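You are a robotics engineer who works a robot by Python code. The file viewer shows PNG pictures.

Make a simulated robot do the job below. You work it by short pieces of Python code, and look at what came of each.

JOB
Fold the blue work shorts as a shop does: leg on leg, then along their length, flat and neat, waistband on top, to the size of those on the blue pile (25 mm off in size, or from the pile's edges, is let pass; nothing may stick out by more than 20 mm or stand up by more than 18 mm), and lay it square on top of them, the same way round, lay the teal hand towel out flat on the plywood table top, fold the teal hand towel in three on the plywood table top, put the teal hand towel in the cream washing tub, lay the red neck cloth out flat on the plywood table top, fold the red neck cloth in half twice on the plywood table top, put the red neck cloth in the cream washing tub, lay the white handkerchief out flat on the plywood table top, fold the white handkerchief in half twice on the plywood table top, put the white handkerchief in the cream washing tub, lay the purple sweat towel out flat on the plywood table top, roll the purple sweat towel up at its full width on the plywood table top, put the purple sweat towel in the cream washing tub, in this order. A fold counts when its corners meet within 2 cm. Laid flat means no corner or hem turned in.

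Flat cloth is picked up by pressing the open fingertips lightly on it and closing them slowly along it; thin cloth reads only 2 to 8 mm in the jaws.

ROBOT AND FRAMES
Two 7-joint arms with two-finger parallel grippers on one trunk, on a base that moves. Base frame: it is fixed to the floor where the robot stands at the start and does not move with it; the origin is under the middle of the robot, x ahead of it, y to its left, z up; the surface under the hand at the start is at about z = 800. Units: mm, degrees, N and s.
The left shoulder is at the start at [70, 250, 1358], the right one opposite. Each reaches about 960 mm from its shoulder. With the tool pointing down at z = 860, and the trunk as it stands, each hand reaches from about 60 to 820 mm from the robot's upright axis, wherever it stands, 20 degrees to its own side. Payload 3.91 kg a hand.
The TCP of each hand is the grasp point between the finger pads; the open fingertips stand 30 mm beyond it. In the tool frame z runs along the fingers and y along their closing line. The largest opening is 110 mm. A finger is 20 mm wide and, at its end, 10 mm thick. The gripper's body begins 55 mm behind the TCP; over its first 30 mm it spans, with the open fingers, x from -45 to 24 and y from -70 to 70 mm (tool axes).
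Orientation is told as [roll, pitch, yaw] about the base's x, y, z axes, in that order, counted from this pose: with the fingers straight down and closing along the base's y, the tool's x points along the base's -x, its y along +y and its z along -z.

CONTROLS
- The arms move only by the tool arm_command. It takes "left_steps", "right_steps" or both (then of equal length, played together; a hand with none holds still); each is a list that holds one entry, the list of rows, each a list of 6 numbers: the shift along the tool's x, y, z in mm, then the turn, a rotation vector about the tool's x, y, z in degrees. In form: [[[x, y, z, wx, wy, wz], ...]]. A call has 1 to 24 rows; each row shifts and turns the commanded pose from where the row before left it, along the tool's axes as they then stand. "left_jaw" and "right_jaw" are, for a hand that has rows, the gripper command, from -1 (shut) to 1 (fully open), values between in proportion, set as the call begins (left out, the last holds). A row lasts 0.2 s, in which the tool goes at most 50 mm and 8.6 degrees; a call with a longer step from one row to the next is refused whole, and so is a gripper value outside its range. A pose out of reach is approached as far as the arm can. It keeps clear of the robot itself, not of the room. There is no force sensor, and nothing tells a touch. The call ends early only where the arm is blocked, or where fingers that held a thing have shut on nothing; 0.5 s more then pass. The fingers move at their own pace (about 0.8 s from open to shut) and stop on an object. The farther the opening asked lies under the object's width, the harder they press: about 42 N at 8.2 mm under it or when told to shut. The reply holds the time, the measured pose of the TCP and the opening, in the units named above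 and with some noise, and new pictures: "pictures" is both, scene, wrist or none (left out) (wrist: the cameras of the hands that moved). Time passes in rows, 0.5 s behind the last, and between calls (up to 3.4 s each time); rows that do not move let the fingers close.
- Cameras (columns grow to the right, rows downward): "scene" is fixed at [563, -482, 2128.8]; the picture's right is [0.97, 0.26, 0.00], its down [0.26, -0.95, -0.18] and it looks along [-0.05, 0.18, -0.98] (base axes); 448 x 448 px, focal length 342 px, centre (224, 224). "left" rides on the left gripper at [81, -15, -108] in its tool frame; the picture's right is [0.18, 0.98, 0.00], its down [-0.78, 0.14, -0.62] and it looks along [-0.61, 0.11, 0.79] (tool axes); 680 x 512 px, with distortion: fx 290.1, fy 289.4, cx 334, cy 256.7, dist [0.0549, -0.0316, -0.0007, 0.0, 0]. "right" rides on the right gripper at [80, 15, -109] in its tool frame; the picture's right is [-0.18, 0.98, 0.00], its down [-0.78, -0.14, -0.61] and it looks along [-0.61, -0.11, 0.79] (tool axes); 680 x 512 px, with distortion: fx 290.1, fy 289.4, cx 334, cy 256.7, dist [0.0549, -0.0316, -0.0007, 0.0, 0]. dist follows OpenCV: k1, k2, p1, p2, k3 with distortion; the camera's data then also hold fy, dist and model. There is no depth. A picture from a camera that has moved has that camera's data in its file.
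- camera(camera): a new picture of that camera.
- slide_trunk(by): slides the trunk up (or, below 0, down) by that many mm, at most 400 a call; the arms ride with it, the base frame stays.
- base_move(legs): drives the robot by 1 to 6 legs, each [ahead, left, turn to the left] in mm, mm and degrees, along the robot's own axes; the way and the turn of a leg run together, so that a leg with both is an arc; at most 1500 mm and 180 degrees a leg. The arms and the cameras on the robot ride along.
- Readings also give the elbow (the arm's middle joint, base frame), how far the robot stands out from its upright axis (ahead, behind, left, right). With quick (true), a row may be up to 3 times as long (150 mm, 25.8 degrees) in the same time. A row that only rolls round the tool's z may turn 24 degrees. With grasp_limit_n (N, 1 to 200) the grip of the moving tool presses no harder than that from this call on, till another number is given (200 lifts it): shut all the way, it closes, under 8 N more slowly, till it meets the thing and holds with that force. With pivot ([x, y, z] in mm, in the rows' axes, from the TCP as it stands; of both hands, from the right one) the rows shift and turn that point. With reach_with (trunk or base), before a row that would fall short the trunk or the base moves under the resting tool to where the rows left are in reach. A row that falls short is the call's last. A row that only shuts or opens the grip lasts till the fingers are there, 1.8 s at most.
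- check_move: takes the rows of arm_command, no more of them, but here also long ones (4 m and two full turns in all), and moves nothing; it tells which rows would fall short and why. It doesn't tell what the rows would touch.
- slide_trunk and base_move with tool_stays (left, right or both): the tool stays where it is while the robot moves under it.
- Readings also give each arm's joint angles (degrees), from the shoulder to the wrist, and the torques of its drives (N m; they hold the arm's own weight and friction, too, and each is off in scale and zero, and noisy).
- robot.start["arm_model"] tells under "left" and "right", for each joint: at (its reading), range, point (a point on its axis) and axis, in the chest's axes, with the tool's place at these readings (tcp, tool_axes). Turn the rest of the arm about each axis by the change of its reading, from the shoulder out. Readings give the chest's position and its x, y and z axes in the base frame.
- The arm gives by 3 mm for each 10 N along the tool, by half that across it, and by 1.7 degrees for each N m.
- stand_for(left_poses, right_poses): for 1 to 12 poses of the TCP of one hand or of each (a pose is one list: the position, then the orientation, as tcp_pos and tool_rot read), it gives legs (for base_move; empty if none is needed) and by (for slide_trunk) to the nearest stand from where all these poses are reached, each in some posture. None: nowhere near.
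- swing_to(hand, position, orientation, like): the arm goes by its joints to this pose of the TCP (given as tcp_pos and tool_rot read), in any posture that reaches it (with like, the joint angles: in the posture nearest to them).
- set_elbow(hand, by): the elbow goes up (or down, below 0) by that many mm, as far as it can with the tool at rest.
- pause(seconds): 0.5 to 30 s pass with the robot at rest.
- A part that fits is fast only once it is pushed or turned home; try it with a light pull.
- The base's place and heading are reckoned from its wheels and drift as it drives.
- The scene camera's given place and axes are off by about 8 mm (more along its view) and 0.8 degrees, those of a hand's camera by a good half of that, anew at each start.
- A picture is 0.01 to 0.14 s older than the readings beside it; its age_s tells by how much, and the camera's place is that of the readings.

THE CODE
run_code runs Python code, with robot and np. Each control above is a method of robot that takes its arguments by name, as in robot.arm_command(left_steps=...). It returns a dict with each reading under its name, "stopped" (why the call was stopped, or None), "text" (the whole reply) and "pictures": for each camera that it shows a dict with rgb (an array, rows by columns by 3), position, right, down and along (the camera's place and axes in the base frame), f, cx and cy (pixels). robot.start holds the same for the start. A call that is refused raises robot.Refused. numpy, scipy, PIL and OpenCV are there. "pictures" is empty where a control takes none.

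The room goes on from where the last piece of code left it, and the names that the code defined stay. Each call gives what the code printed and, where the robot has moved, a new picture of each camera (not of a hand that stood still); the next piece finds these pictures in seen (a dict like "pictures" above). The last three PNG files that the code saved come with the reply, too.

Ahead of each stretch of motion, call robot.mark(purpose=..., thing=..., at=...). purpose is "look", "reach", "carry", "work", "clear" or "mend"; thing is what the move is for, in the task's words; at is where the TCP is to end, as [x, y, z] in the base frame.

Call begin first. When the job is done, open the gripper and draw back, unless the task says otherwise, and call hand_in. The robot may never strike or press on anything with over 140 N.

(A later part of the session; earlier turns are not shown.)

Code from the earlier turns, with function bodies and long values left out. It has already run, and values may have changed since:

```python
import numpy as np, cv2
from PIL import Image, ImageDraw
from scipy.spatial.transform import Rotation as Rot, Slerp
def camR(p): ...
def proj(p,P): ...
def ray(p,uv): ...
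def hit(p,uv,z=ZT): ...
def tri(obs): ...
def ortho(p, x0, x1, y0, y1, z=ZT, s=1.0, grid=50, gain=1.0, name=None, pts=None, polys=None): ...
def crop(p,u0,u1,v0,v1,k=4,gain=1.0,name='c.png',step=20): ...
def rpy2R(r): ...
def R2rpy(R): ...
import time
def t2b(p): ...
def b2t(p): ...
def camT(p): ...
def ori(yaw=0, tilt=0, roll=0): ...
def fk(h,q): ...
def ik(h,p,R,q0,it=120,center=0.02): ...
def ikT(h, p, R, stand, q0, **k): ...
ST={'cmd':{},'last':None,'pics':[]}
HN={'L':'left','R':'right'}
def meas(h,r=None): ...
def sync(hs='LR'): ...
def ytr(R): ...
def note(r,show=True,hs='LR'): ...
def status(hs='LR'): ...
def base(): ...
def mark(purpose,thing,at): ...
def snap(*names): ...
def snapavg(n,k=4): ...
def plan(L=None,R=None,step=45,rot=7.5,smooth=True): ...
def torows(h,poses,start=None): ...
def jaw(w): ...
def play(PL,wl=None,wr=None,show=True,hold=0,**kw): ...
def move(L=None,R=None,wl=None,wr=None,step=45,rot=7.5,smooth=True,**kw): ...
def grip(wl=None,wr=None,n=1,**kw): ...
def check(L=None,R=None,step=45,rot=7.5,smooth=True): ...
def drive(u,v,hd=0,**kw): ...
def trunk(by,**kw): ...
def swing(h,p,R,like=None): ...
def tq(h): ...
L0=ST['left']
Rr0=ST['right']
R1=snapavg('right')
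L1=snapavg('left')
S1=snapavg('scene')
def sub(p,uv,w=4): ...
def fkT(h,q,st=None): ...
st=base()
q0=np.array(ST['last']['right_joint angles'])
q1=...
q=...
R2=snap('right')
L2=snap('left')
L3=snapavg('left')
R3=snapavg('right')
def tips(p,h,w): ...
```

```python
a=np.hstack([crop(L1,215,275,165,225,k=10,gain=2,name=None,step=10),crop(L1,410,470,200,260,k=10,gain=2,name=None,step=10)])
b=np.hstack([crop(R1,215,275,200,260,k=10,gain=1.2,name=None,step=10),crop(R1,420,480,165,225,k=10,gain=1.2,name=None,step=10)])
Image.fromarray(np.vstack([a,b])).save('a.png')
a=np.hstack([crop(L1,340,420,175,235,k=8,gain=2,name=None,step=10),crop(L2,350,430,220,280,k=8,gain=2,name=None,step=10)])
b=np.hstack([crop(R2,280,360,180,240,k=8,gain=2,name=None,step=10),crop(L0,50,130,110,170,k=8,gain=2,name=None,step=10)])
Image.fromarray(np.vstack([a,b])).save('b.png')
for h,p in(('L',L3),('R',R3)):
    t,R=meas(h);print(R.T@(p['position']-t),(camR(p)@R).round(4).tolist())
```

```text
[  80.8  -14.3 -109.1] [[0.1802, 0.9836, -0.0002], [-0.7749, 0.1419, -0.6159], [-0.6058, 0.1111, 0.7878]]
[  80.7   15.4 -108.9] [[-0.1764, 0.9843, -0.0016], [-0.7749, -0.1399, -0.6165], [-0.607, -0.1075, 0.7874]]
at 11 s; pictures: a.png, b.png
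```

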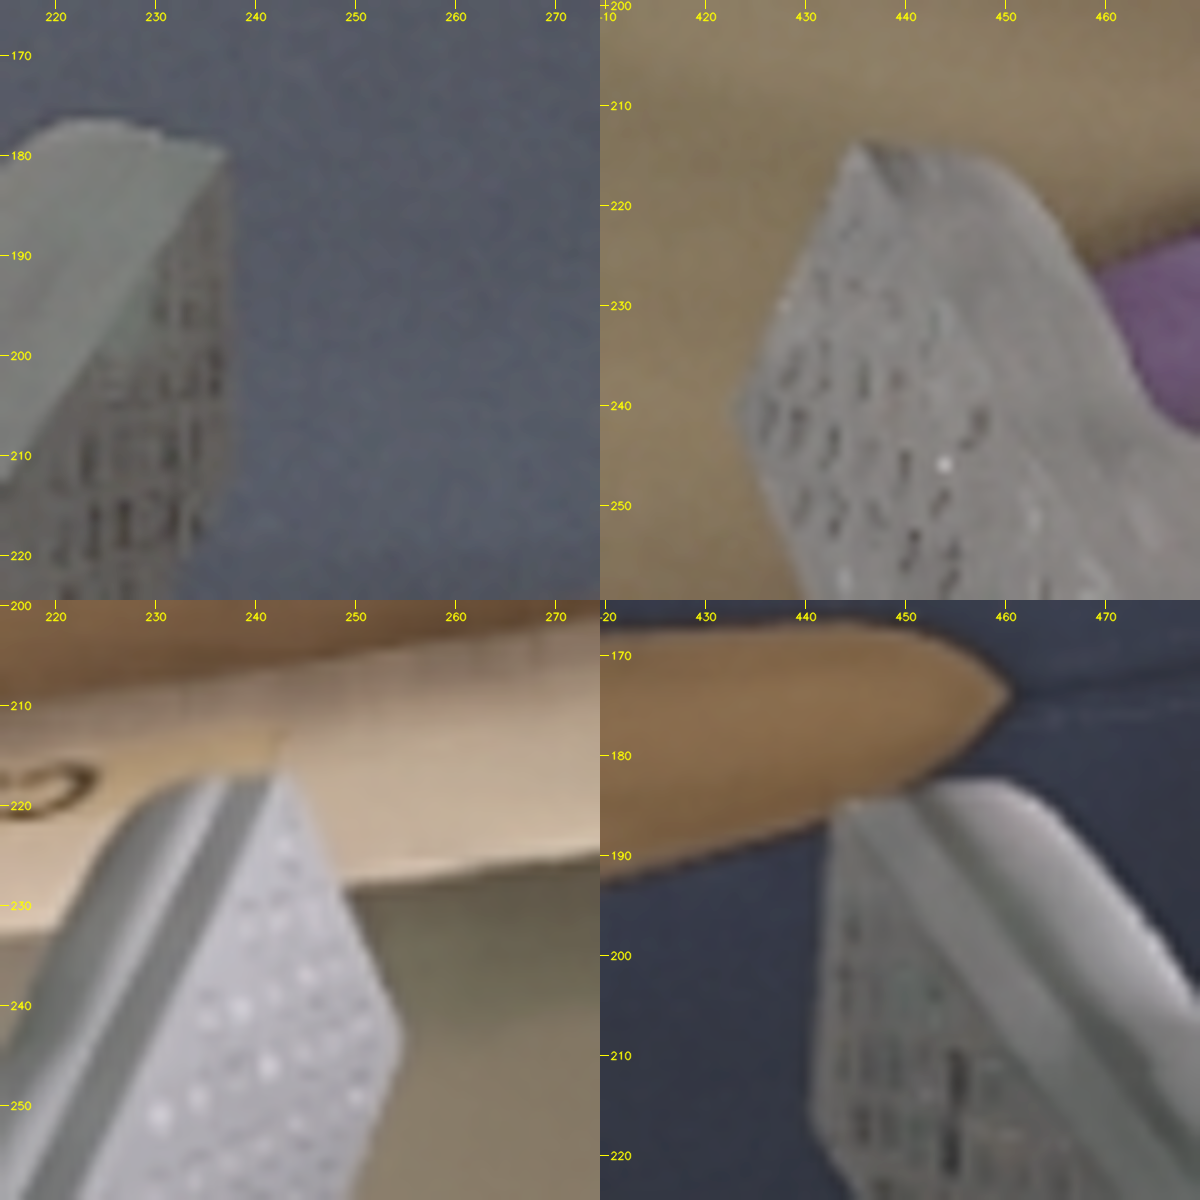

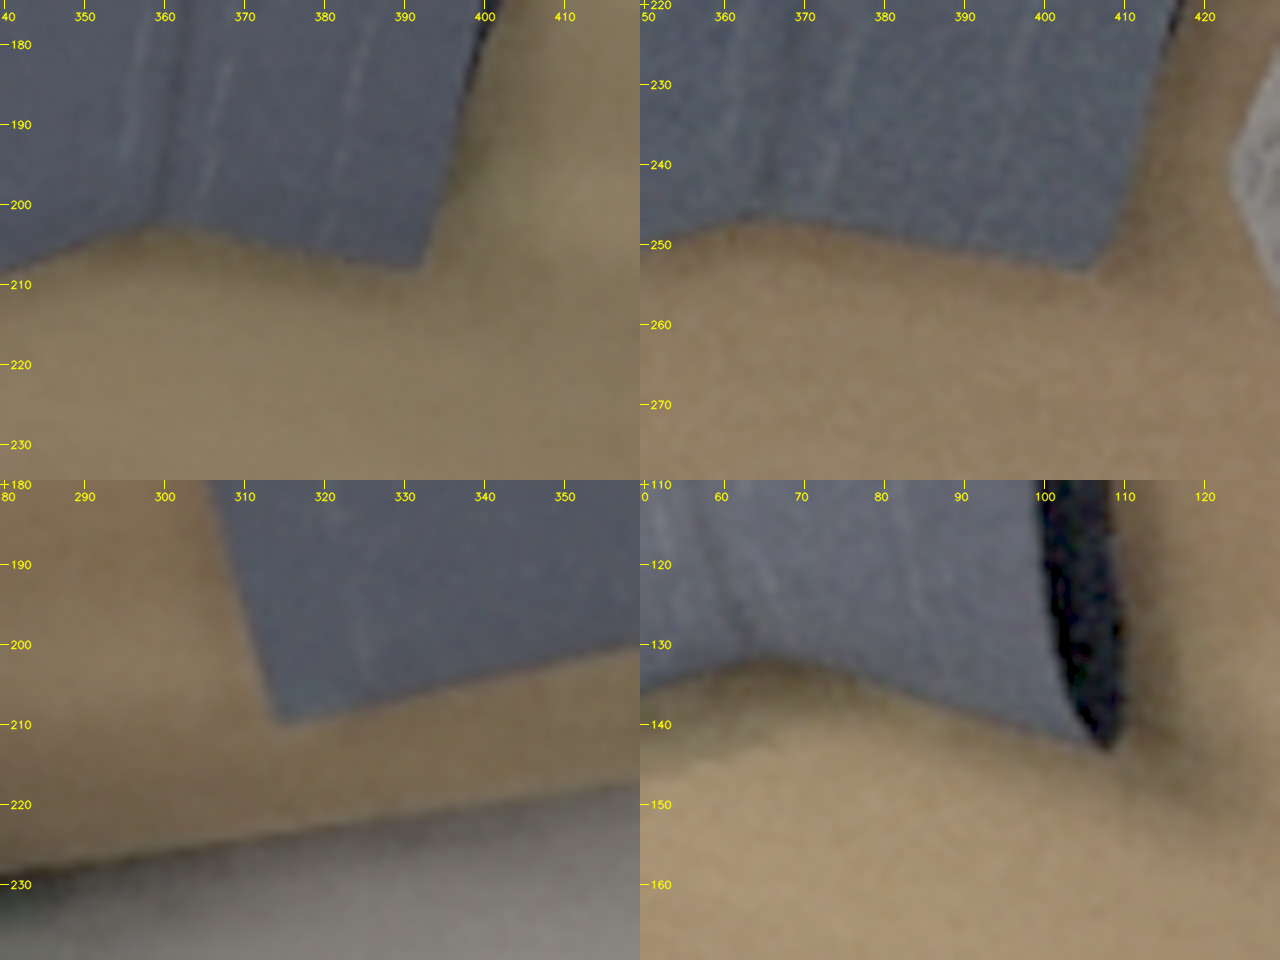

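```python
from scipy.optimize import least_squares
def corr(p,d):
    q=dict(p);R=camR(p);q['position']=np.asarray(p['position'])+R.T@d[:3]
    R2=Rot.from_rotvec(np.radians(d[3:])).as_matrix()@R
    q['right'],q['down'],q['along']=R2;return q
def toolcam(h,p):
    t,R=meas(h);q=dict(p);q['position']=R.T@(p['position']-t)
    for k in('right','down','along'):q[k]=R.T@p[k]
    return q
TC={'left':toolcam('L',L3),'right':toolcam('R',R3)}
FT={'left':[((10,-21.9,30),(299.5,190.3)),((10,21.9,30),(379.5,203)),((-10,21.9,30),(370.5,233)),((10,-55,30),(237.3,179.3)),((10,55,30),(435,213.6)),((-10,55,30),(422.7,240.5)),((-10,-55,30),(238.6,211.5))],
    'right':[((10,-22.2,30),(298.5,208)),((10,22.2,30),(381,194.5)),((-10,-22.2,30),(306.5,236)),((10,-55,30),(243.3,216.3)),((-10,-55,30),(255,243.5)),((10,55,30),(443,184.7)),((-10,55,30),(440.2,216))]}
L0['name']='left';Rr0['name']='right'
Sx=snapavg('scene',6)
def sp(u,v): return proj(S1,(u,v,800))
def subS(p,u,v,w=12):
    im=ortho(p,u-30,u+30,v-30,v+30,s=1,grid=0);g=cv2.cvtColor(im,cv2.COLOR_RGB2LAB)[...,2].astype(np.float32)
    c=np.array([[[29.5,29.5]]],np.float32);cv2.cornerSubPix(cv2.GaussianBlur(g,(0,0),1),c,(w,w),(3,3),(3,40,0.01));c=c[0,0]
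    r=(u+29.5-c[1],v+29.5-c[0]);print((u,v),np.array(r));return proj(p,(r[0],r[1],800))
LM={'W':[(L0,(108,143.5),3),(L1,(392.3,208.3),1),(L2,(407.3,253.6),1),(L3,(375.5,225),2),(S1,subS(S1,702,107),.5)],
    'N':[(L0,(66,131.5),4),(L1,(359,202.5),1.5),(L2,(365,246.3),1.5),(L3,(313,214.7),2)],
    'H':[(R2,(314,210.7),1.5),(R3,(282.5,210.5),1.5),(S1,subS(S1,823,-372),.5)],
    'C':[(Rr0,(283.7,172.7),2.5),(R1,(460.8,173.8),1),(S1,sp(505,-183),.7)],
    'hN':[(Rr0,(156.8,154.4),2.5),(R1,(341.2,173),1),(S1,subS(S1,470,-372),.5)],
    'hF':[(Rr0,(174.1,195.6),2.5),(R1,(347.1,210.3),1),(S1,subS(S1,539,-372),.5)]}
names=list(LM);ci={'left':0,'right':6,'scene':12}
def res(x):
    r=[x[0:3]/3,x[3:6]/.35,x[6:9]/3,x[9:12]/.35,x[12:15]/[6,6,12],x[15:18]/.6]
    for n,l in FT.items():
        c=corr(TC[n],x[ci[n]:ci[n]+6])
        for P,uv in l: r.append((proj(c,np.array(P)+[0,0,x[18]])-uv)/1.)
    r.append([x[18]/.7,(x[19]-800)/5])
    for i,n in enumerate(names):
        X=x[20+3*i:23+3*i];r.append([(X[2]-x[19]-3)/2])
        for p,uv,s in LM[n]: r.append((proj(corr(p,x[ci[p['name']]:ci[p['name']]+6]),X)-uv)/s)
    return np.concatenate(r)
x0=np.r_[np.zeros(19),800,np.concatenate([hit(LM[n][1][0],LM[n][1][1]) for n in names])]
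o=least_squares(res,x0);x=o.x
print(o.cost,x[:18].reshape(3,6).round(2).tolist(),x[18:20]);print(dict(zip(names,x[20:].reshape(-1,3))));print(o.fun)
```

```text
(702, 107) [703.4 104.7]
(823, -372) [ 821.3 -372. ]
(470, -372) [ 469.6 -371.1]
(539, -372) [ 539.8 -371.4]
21.7436009874866 [[-0.97, 3.68, -4.41, -0.01, 0.4, 0.08], [-5.35, 1.91, -4.37, -0.18, -0.01, 0.23], [-1.01, 2.08, -26.13, 0.02, -0.28, -0.04]] [  0.7 799.7]
{'W': array([712.6, 112.6, 803.3]), 'N': array([712.6,  71.4, 802.5]), 'H': array([ 831.7, -379.1,  802.9]), 'C': array([ 512.7, -186.1,  802.5]), 'hN': array([ 475.9, -374.6,  802.7]), 'hF': array([ 545.6, -375.3,  802.1])}
[-0.3  1.2 -1.5 -0.   1.1  0.2 -1.8  0.6 -1.5 -0.5 -0.   0.7 -0.2  0.3 -2.2  0.  -0.5 -0.1  0.8 -0.2 -0.5  0.3 -0.6  0.  -0.2 -0.1  1.1 -1.   0.3  0.7 -0.4
  0.8  0.7 -0.8 -1.5 -0.1  1.   0.7 -0.7 -0.4 -0.2  0.8 -0.4 -0.7  0.4  0.9  1.  -0.1  0.3  0.5 -0.1 -0.2 -0.1 -1.2 -0.3  0.6  0.2  0.3 -1.8 -0.1 -0.2 -0.4
 -0.1 -0.2 -0.3  0.1  0.4  0.2  0.1  0.5 -0.5  0.4  0.2 -0.9  1.1 -0.1 -0.7  0.1  0.7 -0.3  0.2  1.  -0.  -0.9  0.1  0.1 -0.4  0.6  0.  -0.3 -0.5  0.3  0.2
  0.2 -0.2 -0.1]
at 11 s; pictures: none, as the robot has not moved
```

```python
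CAL={'left':x[0:6].copy(),'right':x[6:12].copy(),'scene':x[12:18].copy()}
_camT=camT
def camT(p):
    q=_camT(p); n='scene' if 'dist' not in p else None
    if n is None:
        d={h:np.linalg.norm(q['position']-(meas(h)[0]+meas(h)[1]@TC[h]['position'])) for h in('left','right')}
        n=min(d,key=d.get)
    q2=corr(q,CAL[n]);q2['raw']={k:q[k] for k in('position','right','down','along')};return q2
for nm in('S0','S1','Sx'): globals()[nm]=corr(globals()[nm],CAL['scene'])
for nm in('L0','L1','L2','L3'): globals()[nm]=corr(globals()[nm],CAL['left'])
for nm in('Rr0','R1','R2','R3'): globals()[nm]=corr(globals()[nm],CAL['right'])
move(L=[((703,82,836),ori(0,0)),((703,82,829),ori(0,0))],R=[((819,-346,838),ori(0,20)),((819,-346,831),ori(0,20))],step=[10,4])
print(tq('L').tolist(),tq('R').tolist())
a,b=snap('left','right')
Image.fromarray(np.hstack([crop(a,240,440,110,300,k=3,gain=2,name=None),crop(b,240,440,110,300,k=3,gain=2,name=None)])).save('a.png')
```

```text
L t 12.5 [702.5  82.  836.2] [0.1 0.2 0.3] err [-0.5 -0.   7.2] 0.4 w 43.8 q [ 44  10 -10  56  14 -98   3] elb [332.  95. 995.]
R t 12.5 [ 819.3 -345.4  835.7] [ 0.3 20.3 -0.1] err [0.3 0.6 4.7] 0.4 w 44.5 q [ 65   2 -66  26  50 -59  26] elb [ 412. -466. 1107.]
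[17.34, 2.49, 1.52, 4.0, -0.1, 0.45, 0.04] [33.35, -1.49, 2.44, 1.36, 0.17, -0.01, -0.07]
at 13 s; pictures: scene, right, left, a.png
```

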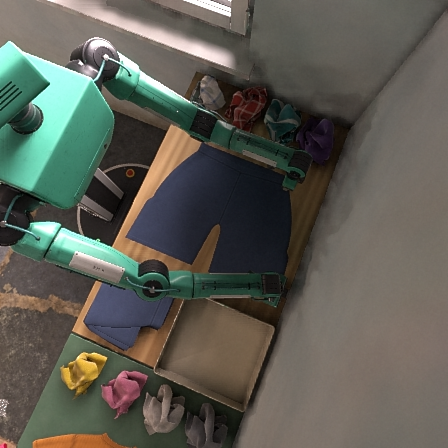

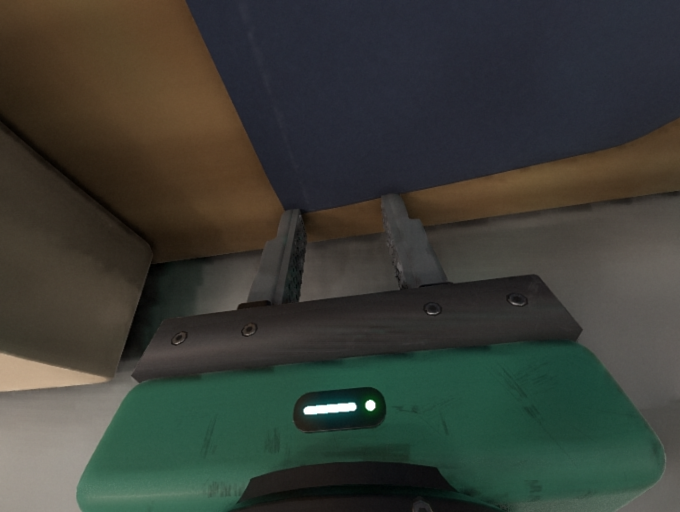

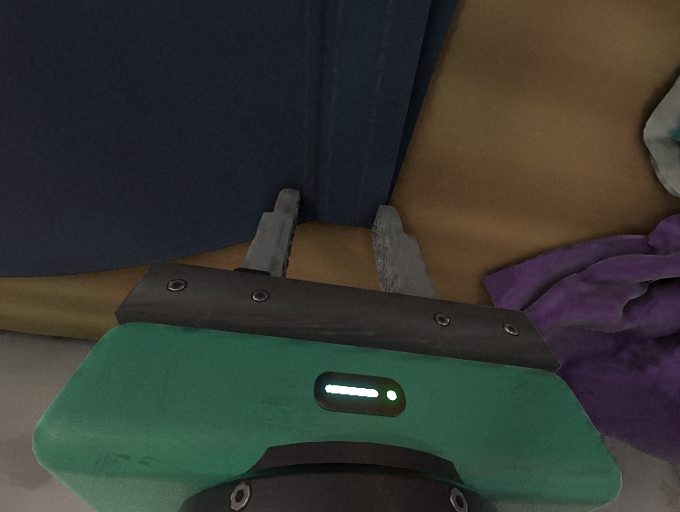

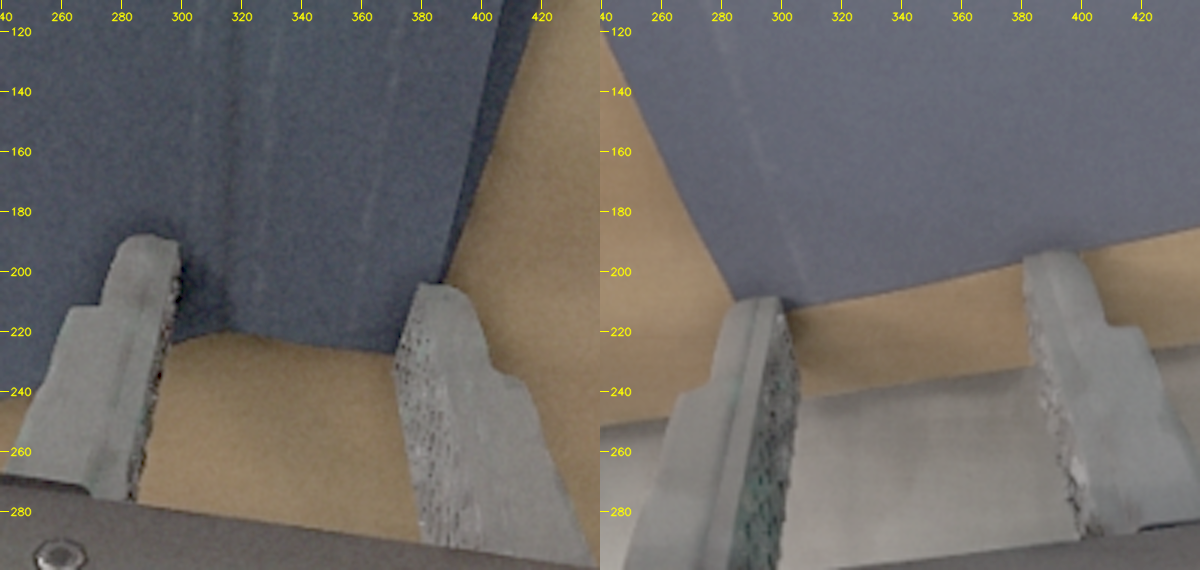

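```python
mark('reach','blue work shorts',(810,-346,832))
move(L=[(703,82,831),None,None],R=[(818,-346,843),(810,-346,843),(810,-346,831)],step=[12,12,6],smooth=False)
t0=time.time()
grip(wl=0,wr=0,grasp_limit_n=6)
print(time.time()-t0)
a,b=snap('left','right')
def both(a=None,b=None,name='a.png',g=1.8):
    if a is None: a,b=snap('left','right')
    Image.fromarray(np.hstack([crop(a,220,460,90,310,k=3,gain=g,name=None),crop(b,220,460,90,310,k=3,gain=g,name=None)])).save(name)
both(a,b)
```

```text
L t 13.6 [702.9  82.  836.3] [0.1 0.3 0. ] err [-0.1 -0.   5.3] 0.3 w 43.8 q [ 44  10 -10  56  14 -98   3] elb [330.  95. 994.]
R t 13.6 [ 810.1 -345.8  836.1] [ 0.2 20.2 -0.1] err [0.1 0.2 5.1] 0.3 w 44.5 q [ 64   5 -66  33  49 -61  29] elb [ 409. -486. 1098.]
L t 16.9 [703.4  81.  836.5] [ 0.2  0.2 -0.2] err [ 0.4 -1.   5.5] 0.3 w 13.4 q [ 44   9 -10  56  14 -98   3] elb [331.  94. 994.]
R t 16.9 [ 810.8 -344.8  835.9] [ 0.2 20.1 -0.3] err [0.8 1.2 4.9] 0.4 w 6.1 q [ 64   5 -66  32  49 -61  28] elb [ 409. -483. 1099.]
19.789111852645874
at 17 s; pictures: scene, right, left, a.png
```

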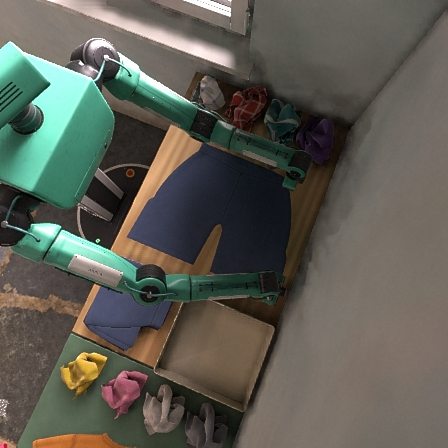

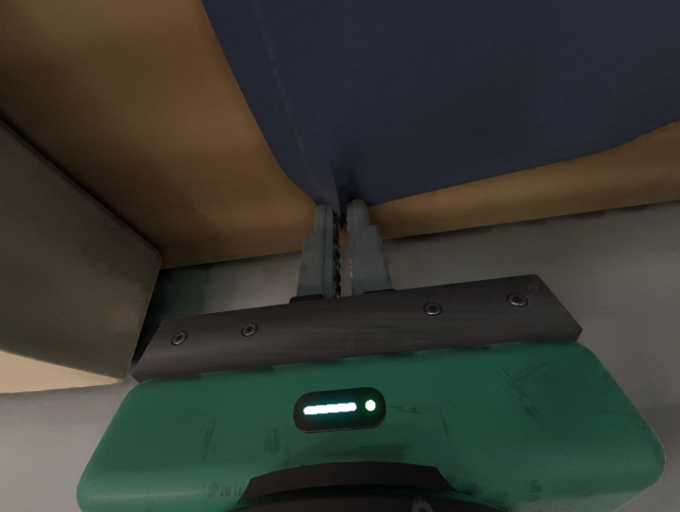

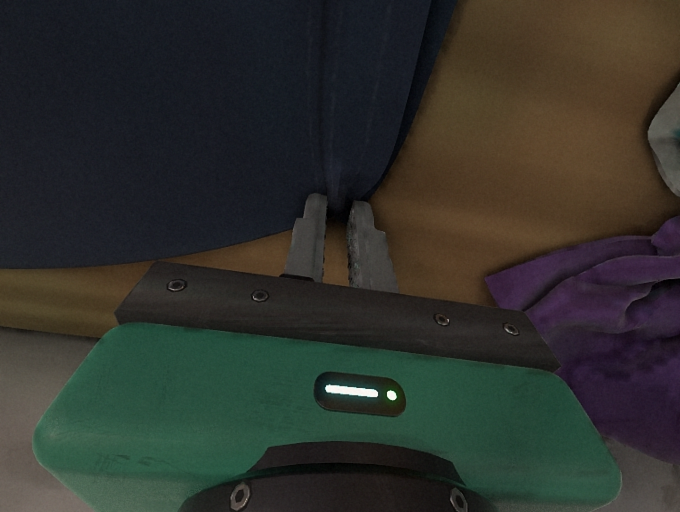

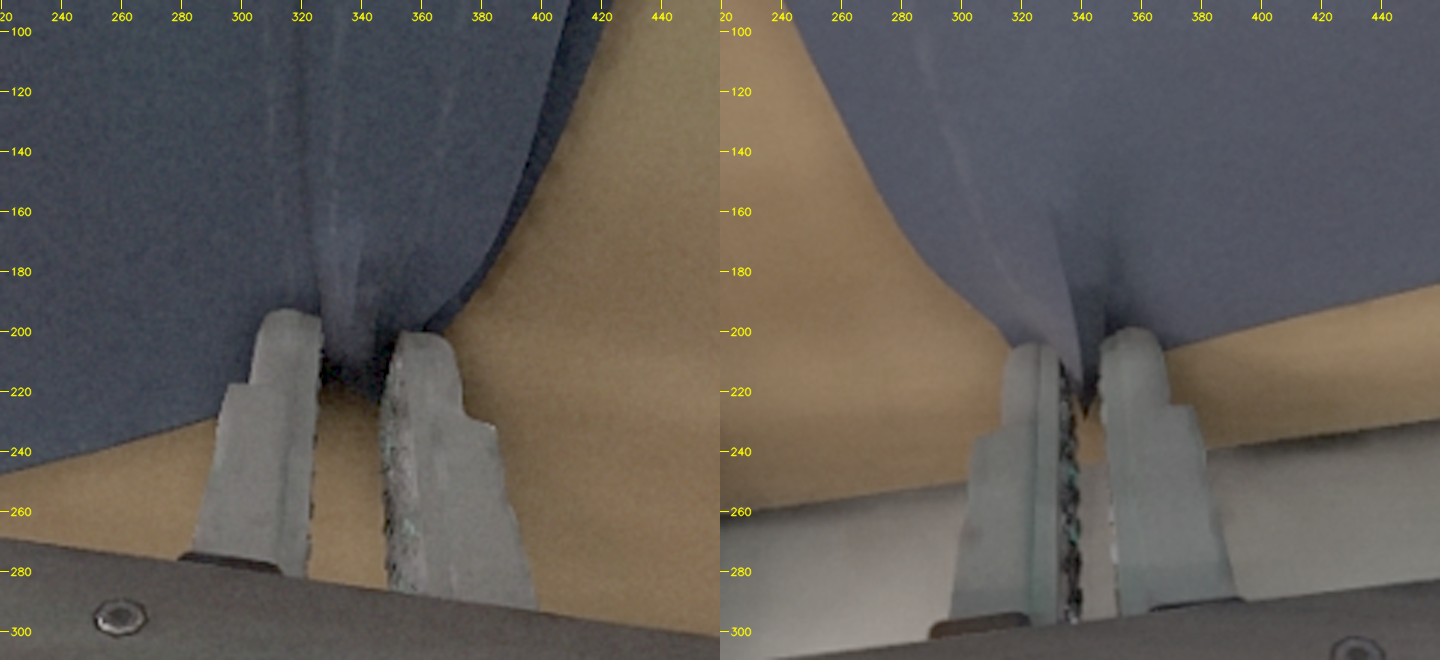

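```python
def at(tip,R,d=28): return (np.asarray(tip,float)-d*R[:,2],R)
def tip(h,d=28,c=True):
    p,R=ST['cmd'][h] if c else meas(h);return p+d*R[:,2]
mark('work','blue work shorts',(320,82,845))
grip(wl=0,wr=0,grasp_limit_n=35)
def arc(ph,r,v,k=.82,c=512): a=np.radians(ph);return (c+r*np.cos(a),v,806+k*r*np.sin(a))
phs=[12,25,40]
move(L=[at(arc(p,191,80),ori(0,p/9)) for p in phs],R=[at(arc(p,305,-344),ori(0,20+p/18)) for p in phs],step=[15,25,30])
both()
```

```text
L t 17.8 [703.3  80.4 836.6] [0.1 0.2 0. ] err [ 0.3 -1.6  5.6] 0.2 w 3.8 q [ 44   9 -10  56  14 -98   3] elb [332.  94. 994.]
R t 17.8 [ 810.3 -344.8  835.9] [-0.2 20.4  0.1] err [0.3 1.2 4.9] 0.4 w 2.9 q [ 64   5 -66  33  48 -61  29] elb [ 408. -486. 1097.]
L t 20.1 [655.2  79.8 934.3] [-0.   4.2 -0.4] err [-1.  -0.2 -0.3] 0.5 w 3.8 q [  38   12   -8   81   16 -113    6] elb [301. 111. 972.]
R t 20.1 [ 734.3 -344.   992.6] [-0.  21.9  0.2] err [-0.8  0.  -0.1] 0.4 w 2.9 q [ 67  22 -67  76  50 -82  48] elb [ 397. -603. 1130.]
at 20 s; pictures: scene, right, left, a.png
```

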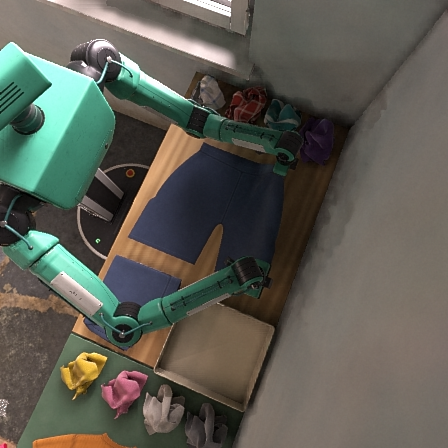

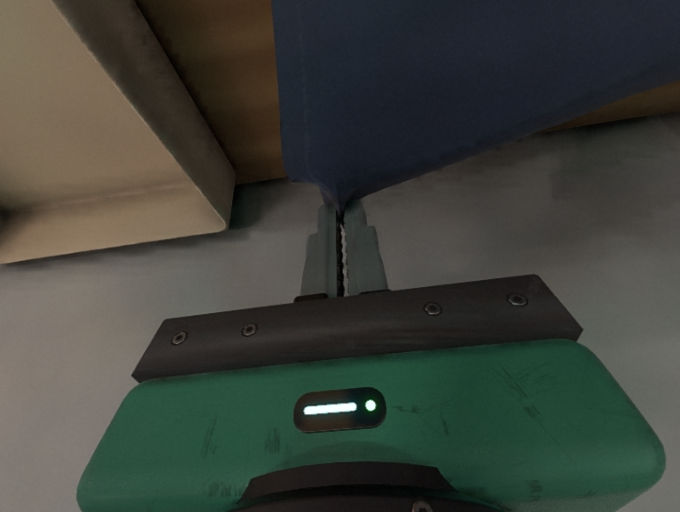

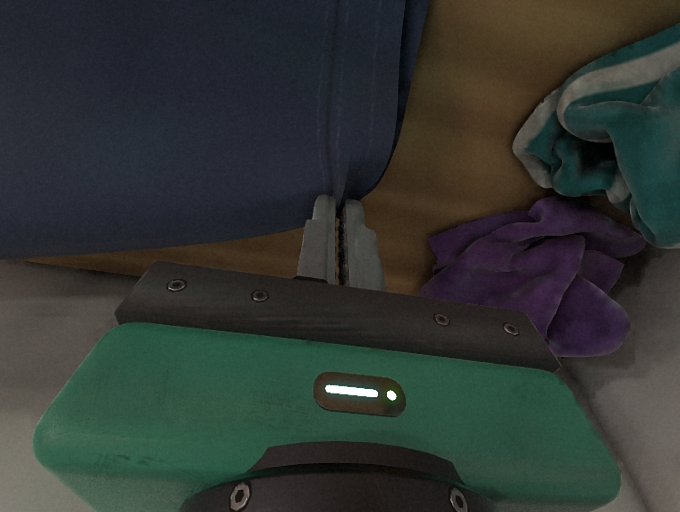

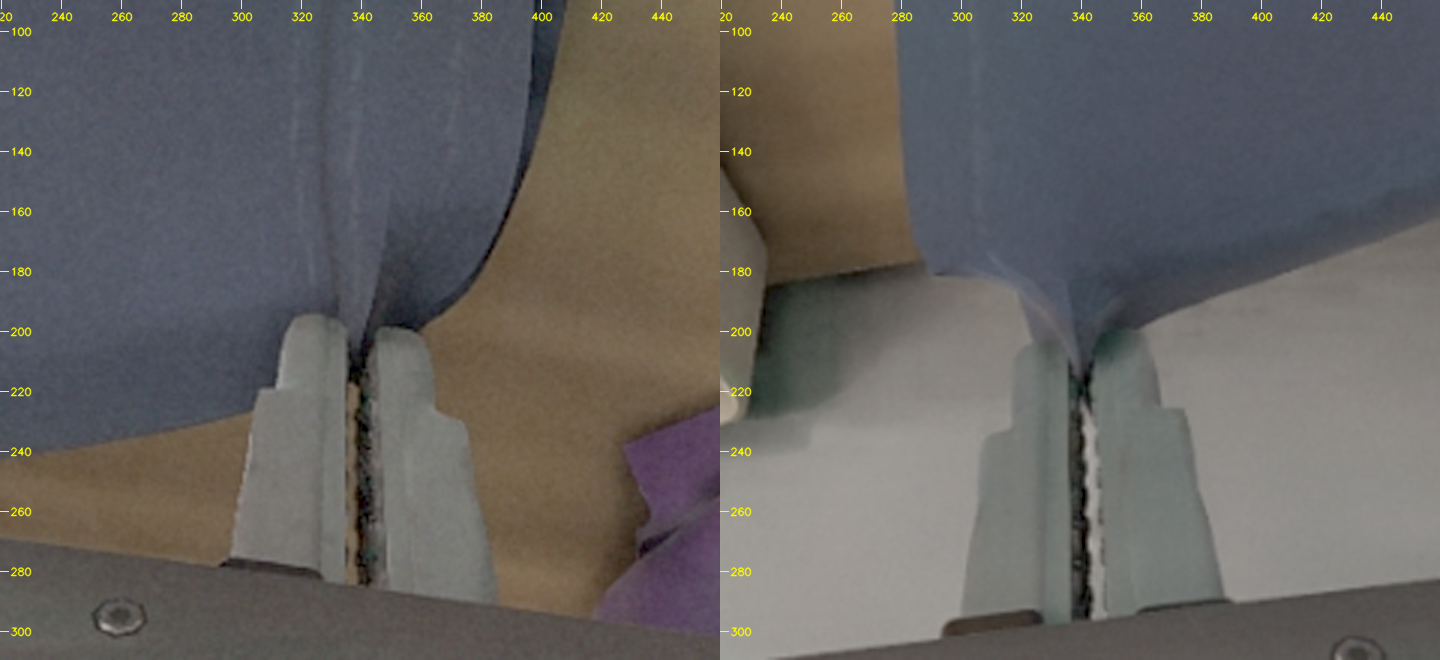

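```python
phs=[60,80,100,120,140,160,172]
def tl(p): return np.interp(p,[40,90,180],[4.4,22,35])
def tr(p): return np.interp(p,[40,90,180],[22,28,35])
check(L=[at(arc(p,191,80),ori(0,tl(p))) for p in phs],R=[at(arc(p,305,-344),ori(0,tr(p))) for p in phs],step=40)
for st in([-21,-220,0,1268],[-180,-220,0,1268],[-180,-220,0,1350]):
  for h,r,v,f in(('left',191,80,tl),('right',305,-344,tr)):
    q=ST['last'][h+'_joint angles']
    for p in(90,130,175):
        P,R=at(arc(p,r,v),ori(0,f(p)));q,e,a,pts=ikT(h,P,R,st,q,center=0.003);print(st,h,p,q.round(),round(e,1),pts[3].round(),pts[5].round())
```

```text
17 rows: left hand would fall short: row 14 (row 14: joint 4 at its end (1 is at the shoulder); short by 13.0 mm and 1.0 degrees; another posture of the arm reaches the last pose; with reach_with the robot looks for a place from which the rows are in reach)
right hand would fall short: row 10, 11, 12, 13, 14, 15, 16 (row 10: joint 4 at its end (1 is at the shoulder); short by 18.0 mm and 0.0 degrees; another posture of the arm reaches the last pose; with reach_with the robot looks for a place from which the rows are in reach)
[-21, -220, 0, 1268] left 90 [  17.   27.   -9.  124.   28. -112.   23.] 0.0 [172. 209. 932.] [ 430.   80. 1165.]
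[-21, -220, 0, 1268] left 130 [ -9.  37.  -6. 143.  25. -97.  33.] 0.0 [ 19. 272. 950.] [ 288.   80. 1119.]
[-21, -220, 0, 1268] left 175 [-36.  35.  -7. 138.   5. -65.  34.] 0.0 [-125.  260.  990.] [ 199.   80. 1000.]
[-21, -220, 0, 1268] right 90 [ 72.  39. -74. 127.  54. -98.  80.] 0.0 [ 360. -704. 1177.] [ 410. -344. 1249.]
[-21, -220, 0, 1268] right 130 [  70.   34.  -98.  144.   37. -111.  113.] 61.4 [ 369. -679. 1150.] [ 258. -325. 1157.]
[-21, -220, 0, 1268] right 175 [  33.   35. -116.  142.  -16. -109.  106.] 0.0 [ 228. -685.  982.] [  84. -344. 1007.]
[-180, -220, 0, 1268] left 90 [  35.   18.  -11.   94.   20. -104.   12.] 0.0 [125. 149. 967.] [ 430.   80. 1165.]
[-180, -220, 0, 1268] left 130 [ 14.  27. -11. 119.  23. -98.  22.] 0.0 [ -2. 208. 926.] [ 288.   80. 1119.]
[-180, -220, 0, 1268] left 175 [ -7.  29. -11. 121.  14. -74.  24.] 0.0 [-134.  220.  916.] [ 199.   80. 1000.]
[-180, -220, 0, 1268] right 90 [ 73.  31. -70.  98.  52. -89.  61.] 0.0 [ 229. -659. 1173.] [ 410. -344. 1249.]
[-180, -220, 0, 1268] right 130 [ 67.  40. -82. 132.  41. -96.  87.] 0.0 [ 185. -712. 1149.] [ 203. -344. 1184.]
[-180, -220, 0, 1268] right 175 [ 42.  40. -96. 132.   4. -91.  95.] 0.0 [ 103. -713. 1033.] [  84. -344. 1007.]
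[-180, -220, 0, 1350] left 90 [ 29.  16. -10.  90.  17. -94.  10.] 0.0 [  93.  136. 1022.] [ 430.   80. 1165.]
[-180, -220, 0, 1350] left 130 [  7.  22.  -9. 112.  17. -88.  16.] 0.0 [-43. 177. 984.] [ 288.   80. 1119.]
[-180, -220, 0, 1350] left 175 [-11.  22. -10. 111.   9. -63.  18.] 0.0 [-158.  178.  981.] [ 199.   80. 1000.]
[-180, -220, 0, 1350] right 90 [ 65.  30. -71.  96.  45. -83.  61.] 0.0 [ 214. -656. 1208.] [ 410. -344. 1249.]
[-180, -220, 0, 1350] right 130 [ 54.  40. -81. 128.  28. -91.  83.] 0.0 [ 150. -710. 1165.] [ 203. -344. 1184.]
[-180, -220, 0, 1350] right 175 [ 30.  39. -91. 121.  -5. -82.  91.] 0.0 [  52. -707. 1072.] [  84. -344. 1007.]
at 21 s; pictures: scene
```

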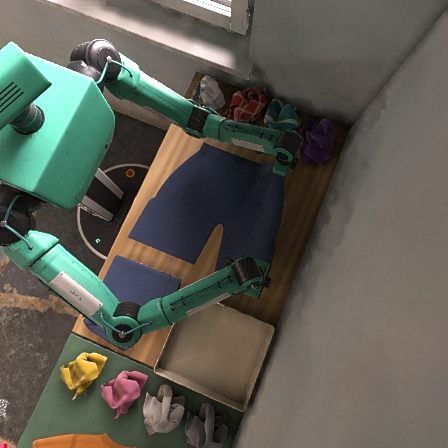

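```python
mark('work','blue work shorts',(320,80,845))
move(L=[at((595,80,940),ori(0,15))],R=[at((625,-344,1035),ori(0,26))],step=40)
drive(-181,-220,0)
print(tip('L'),tip('R'))
phs=[135,152,163]
move(L=[at(arc(p,191,80),ori(0,tl(p))) for p in phs],R=[at(arc(p,305,-344),ori(0,tr(p))) for p in phs],step=[40,35,25])
a,b,c=snap('left','right','scene')
ortho(c,100,700,-550,250,s=1.5,gain=1.4,name='a.png');
```

```text
L t 22.5 [586.4  79.4 967.7] [-0.3 14.9  0.2] err [-1.3 -0.6  0.7] 0.4 w 3.8 q [  27   14   -5  104   16 -115    8] elb [241. 126. 932.]
R t 22.5 [ 612.2 -344.2 1059.2] [-0.  25.9  0.2] err [-0.6 -0.2 -1. ] 0.2 w 2.9 q [ 66  32 -65 106  49 -95  63] elb [ 368. -666. 1135.]
L t 24.6 [426.9  79.  966.2] [ 0.2 14.9 -0.1] err [0. 0. 0.] 0.0 w 3.8 q [  27   14   -5  104   16 -115    8] elb [ 79. 124. 931.]
R t 24.6 [ 452.7 -344.6 1058.6] [-0.  25.8  0.2] err [0. 0. 0.] 0.0 w 2.9 q [ 66  32 -65 106  49 -95  63] elb [ 208. -667. 1135.]
base [-185.5 -221.9   -0.1 1267.6]
[434.1  79.  939.1] [ 464.9 -344.5 1033.4]
L t 27.0 [312.7  78.7 876.1] [-0.4 32.6  0.1] err [-1.6 -1.3  0.7] 0.5 w 3.8 q [ -4  15  -1 124  11 -86   8] elb [-123.  131.  880.]
R t 27.0 [ 203.5 -343.2  903.2] [ 0.1 33.9  0.3] err [-1.3  0.8  0.8] 0.4 w 2.9 q [ 42  41 -86 137  10 -97  89] elb [  99. -714. 1033.]
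at 27 s; pictures: scene, right, left, a.png
```

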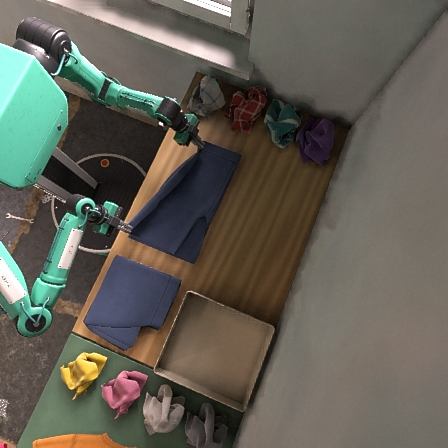

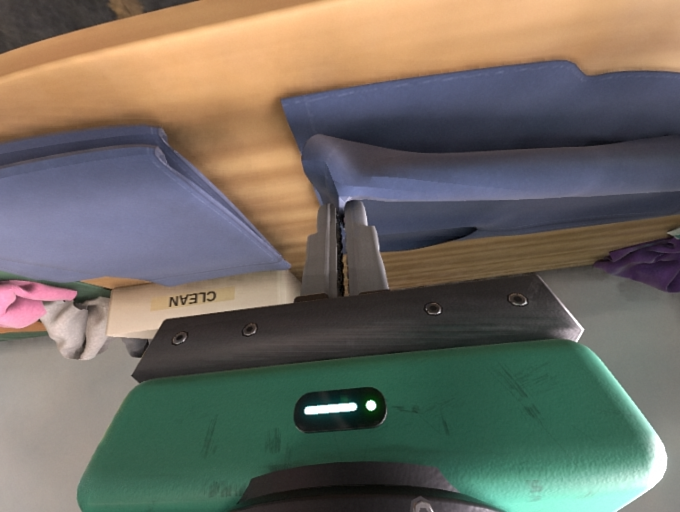

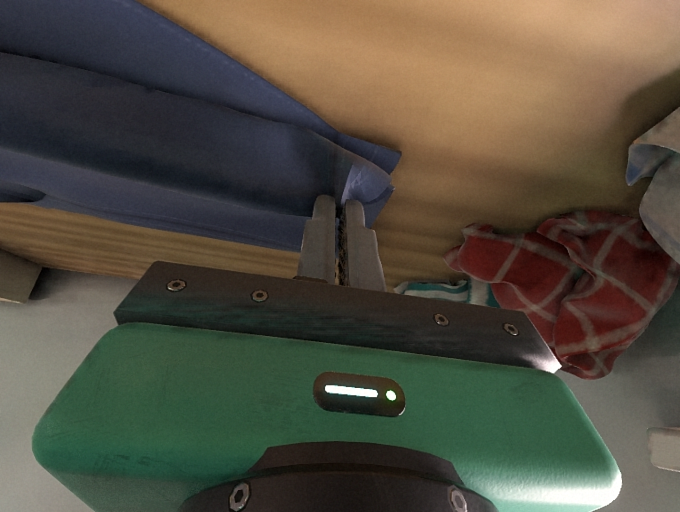

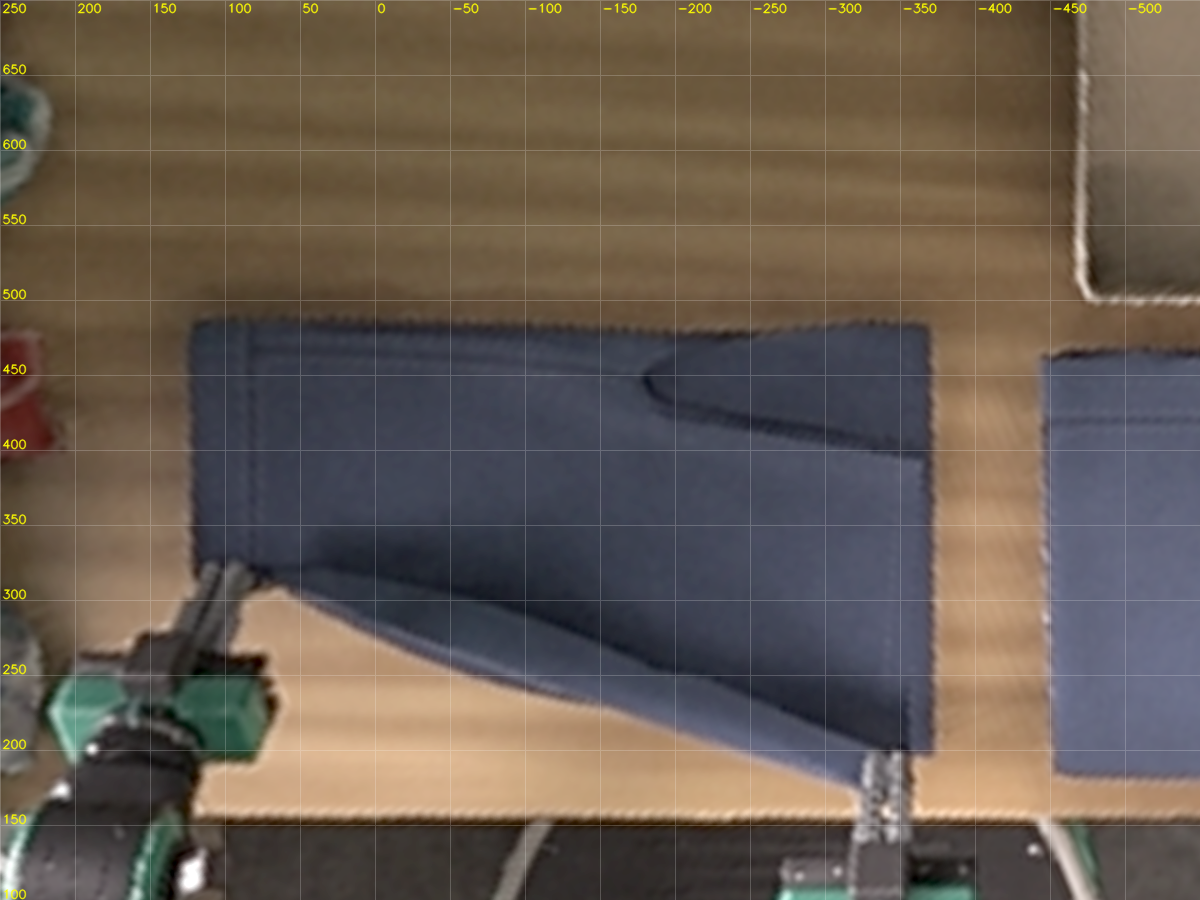

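```python
mark('mend','blue work shorts',(340,80,870))
ZC=806
Lp=[(440,160),(500,188),(530,165)];Rp=[(420,270),(497,303),(535,275)]
Lw=[at((u,80,ZC+h),ori(0,t)) for (u,h),t in zip(Lp,(25,20,20))];Rw=[at((u,-344,ZC+h),ori(0,t)) for (u,h),t in zip(Rp,(30,28,28))]
check(L=Lw,R=Rw,step=40)
move(L=Lw,R=Rw,step=[40,30,20])
c=snap('scene')
ortho(c,100,700,-550,250,s=1.5,gain=1.4,name='a.png');
```

```text
11 rows: every row is in reach
L t 30.4 [519.6  79.4 998. ] [-0.3 20.2  0. ] err [-0.8 -0.6  0.7] 0.4 w 3.8 q [  38   13   -7   90   15 -106    7] elb [142. 117. 975.]
R t 30.4 [ 520.8 -343.4 1107.5] [ 0.1 28.2  0.2] err [-1.1  0.6  1.8] 0.3 w 2.9 q [ 72  28 -64  94  50 -93  56] elb [ 234. -641. 1166.]
at 31 s; pictures: scene, right, left, a.png
```

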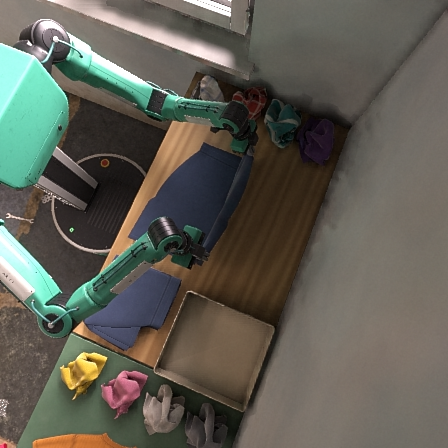

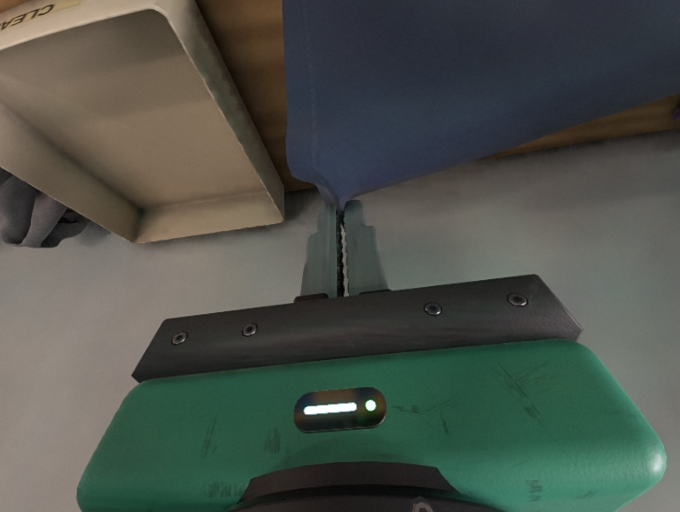

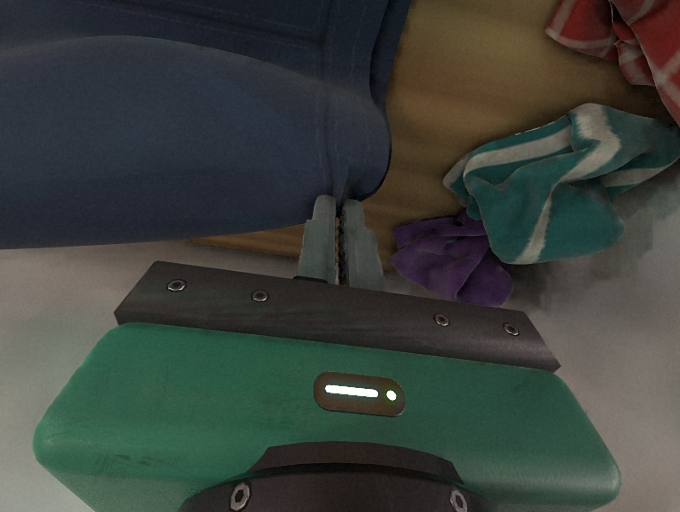

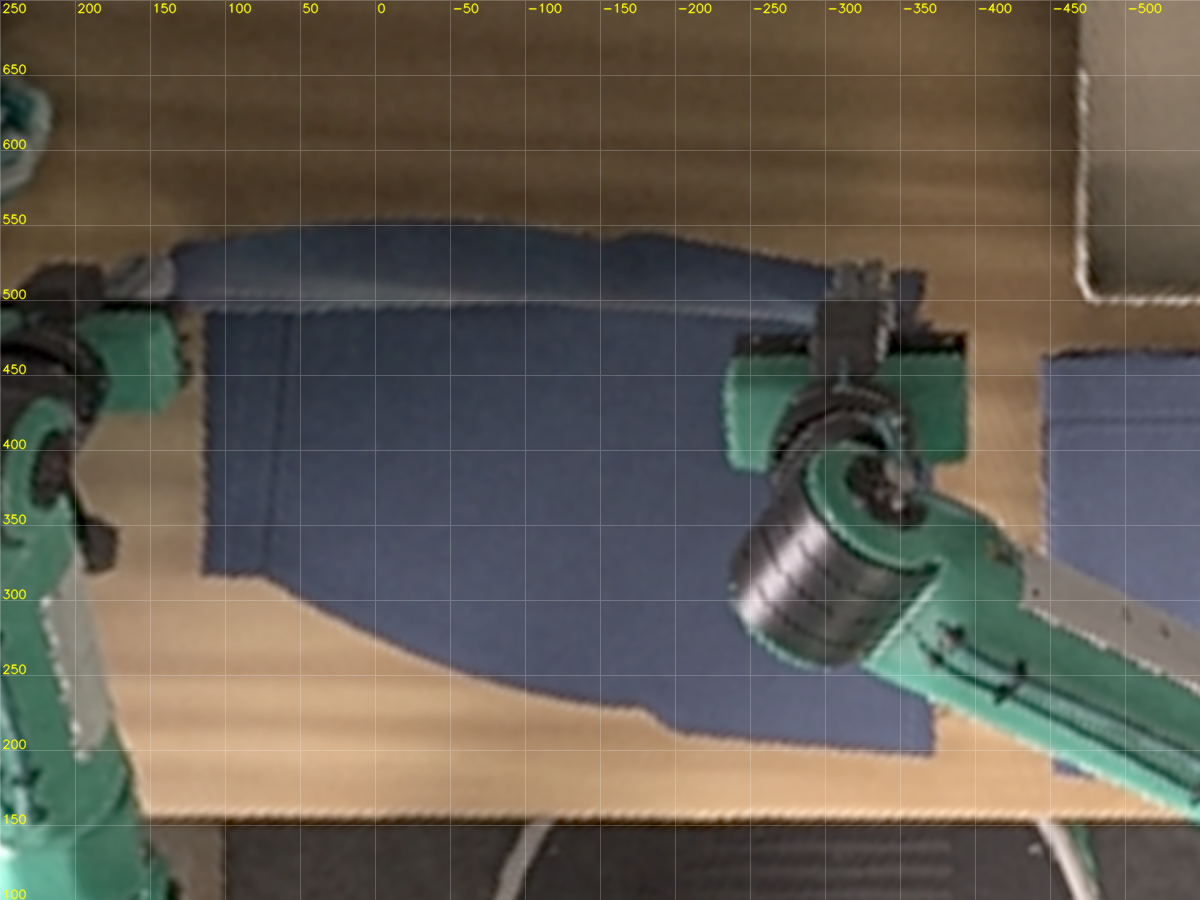

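```python
mark('work','blue work shorts',(335,80,850))
fr=[.05,.35,.65,.83]
Lw=[at((512-191*f,80,ZC+191*(1-f)-3),ori(0,t)) for f,t in zip(fr,(22,32,43,50))]
Rw=[at((512-305*f,-345,ZC+305*(1-f)-3),ori(0,t)) for f,t in zip(fr,(29,38,50,58))]
check(L=Lw,R=Rw,step=35)
move(L=Lw,R=Rw,step=[25,35,35,25])
c=snap('scene')
ortho(c,100,700,-550,250,s=1.5,gain=1.4,name='a.png');
```

```text
12 rows: every row is in reach
L t 33.9 [330.9  79.2 854. ] [-0.  49.9  0.1] err [-1.1 -0.8  0.5] 0.2 w 3.8 q [-11  13   0 120   7 -58   8] elb [-172.  118.  881.]
R t 33.9 [ 234.2 -344.7  870. ] [ 0.4 58.2  0.2] err [-0.9  0.3  0.3] 0.4 w 2.9 q [ 35  41 -93 129 -26 -89  93] elb [  66. -715. 1007.]
at 34 s; pictures: scene, right, left, a.png
```

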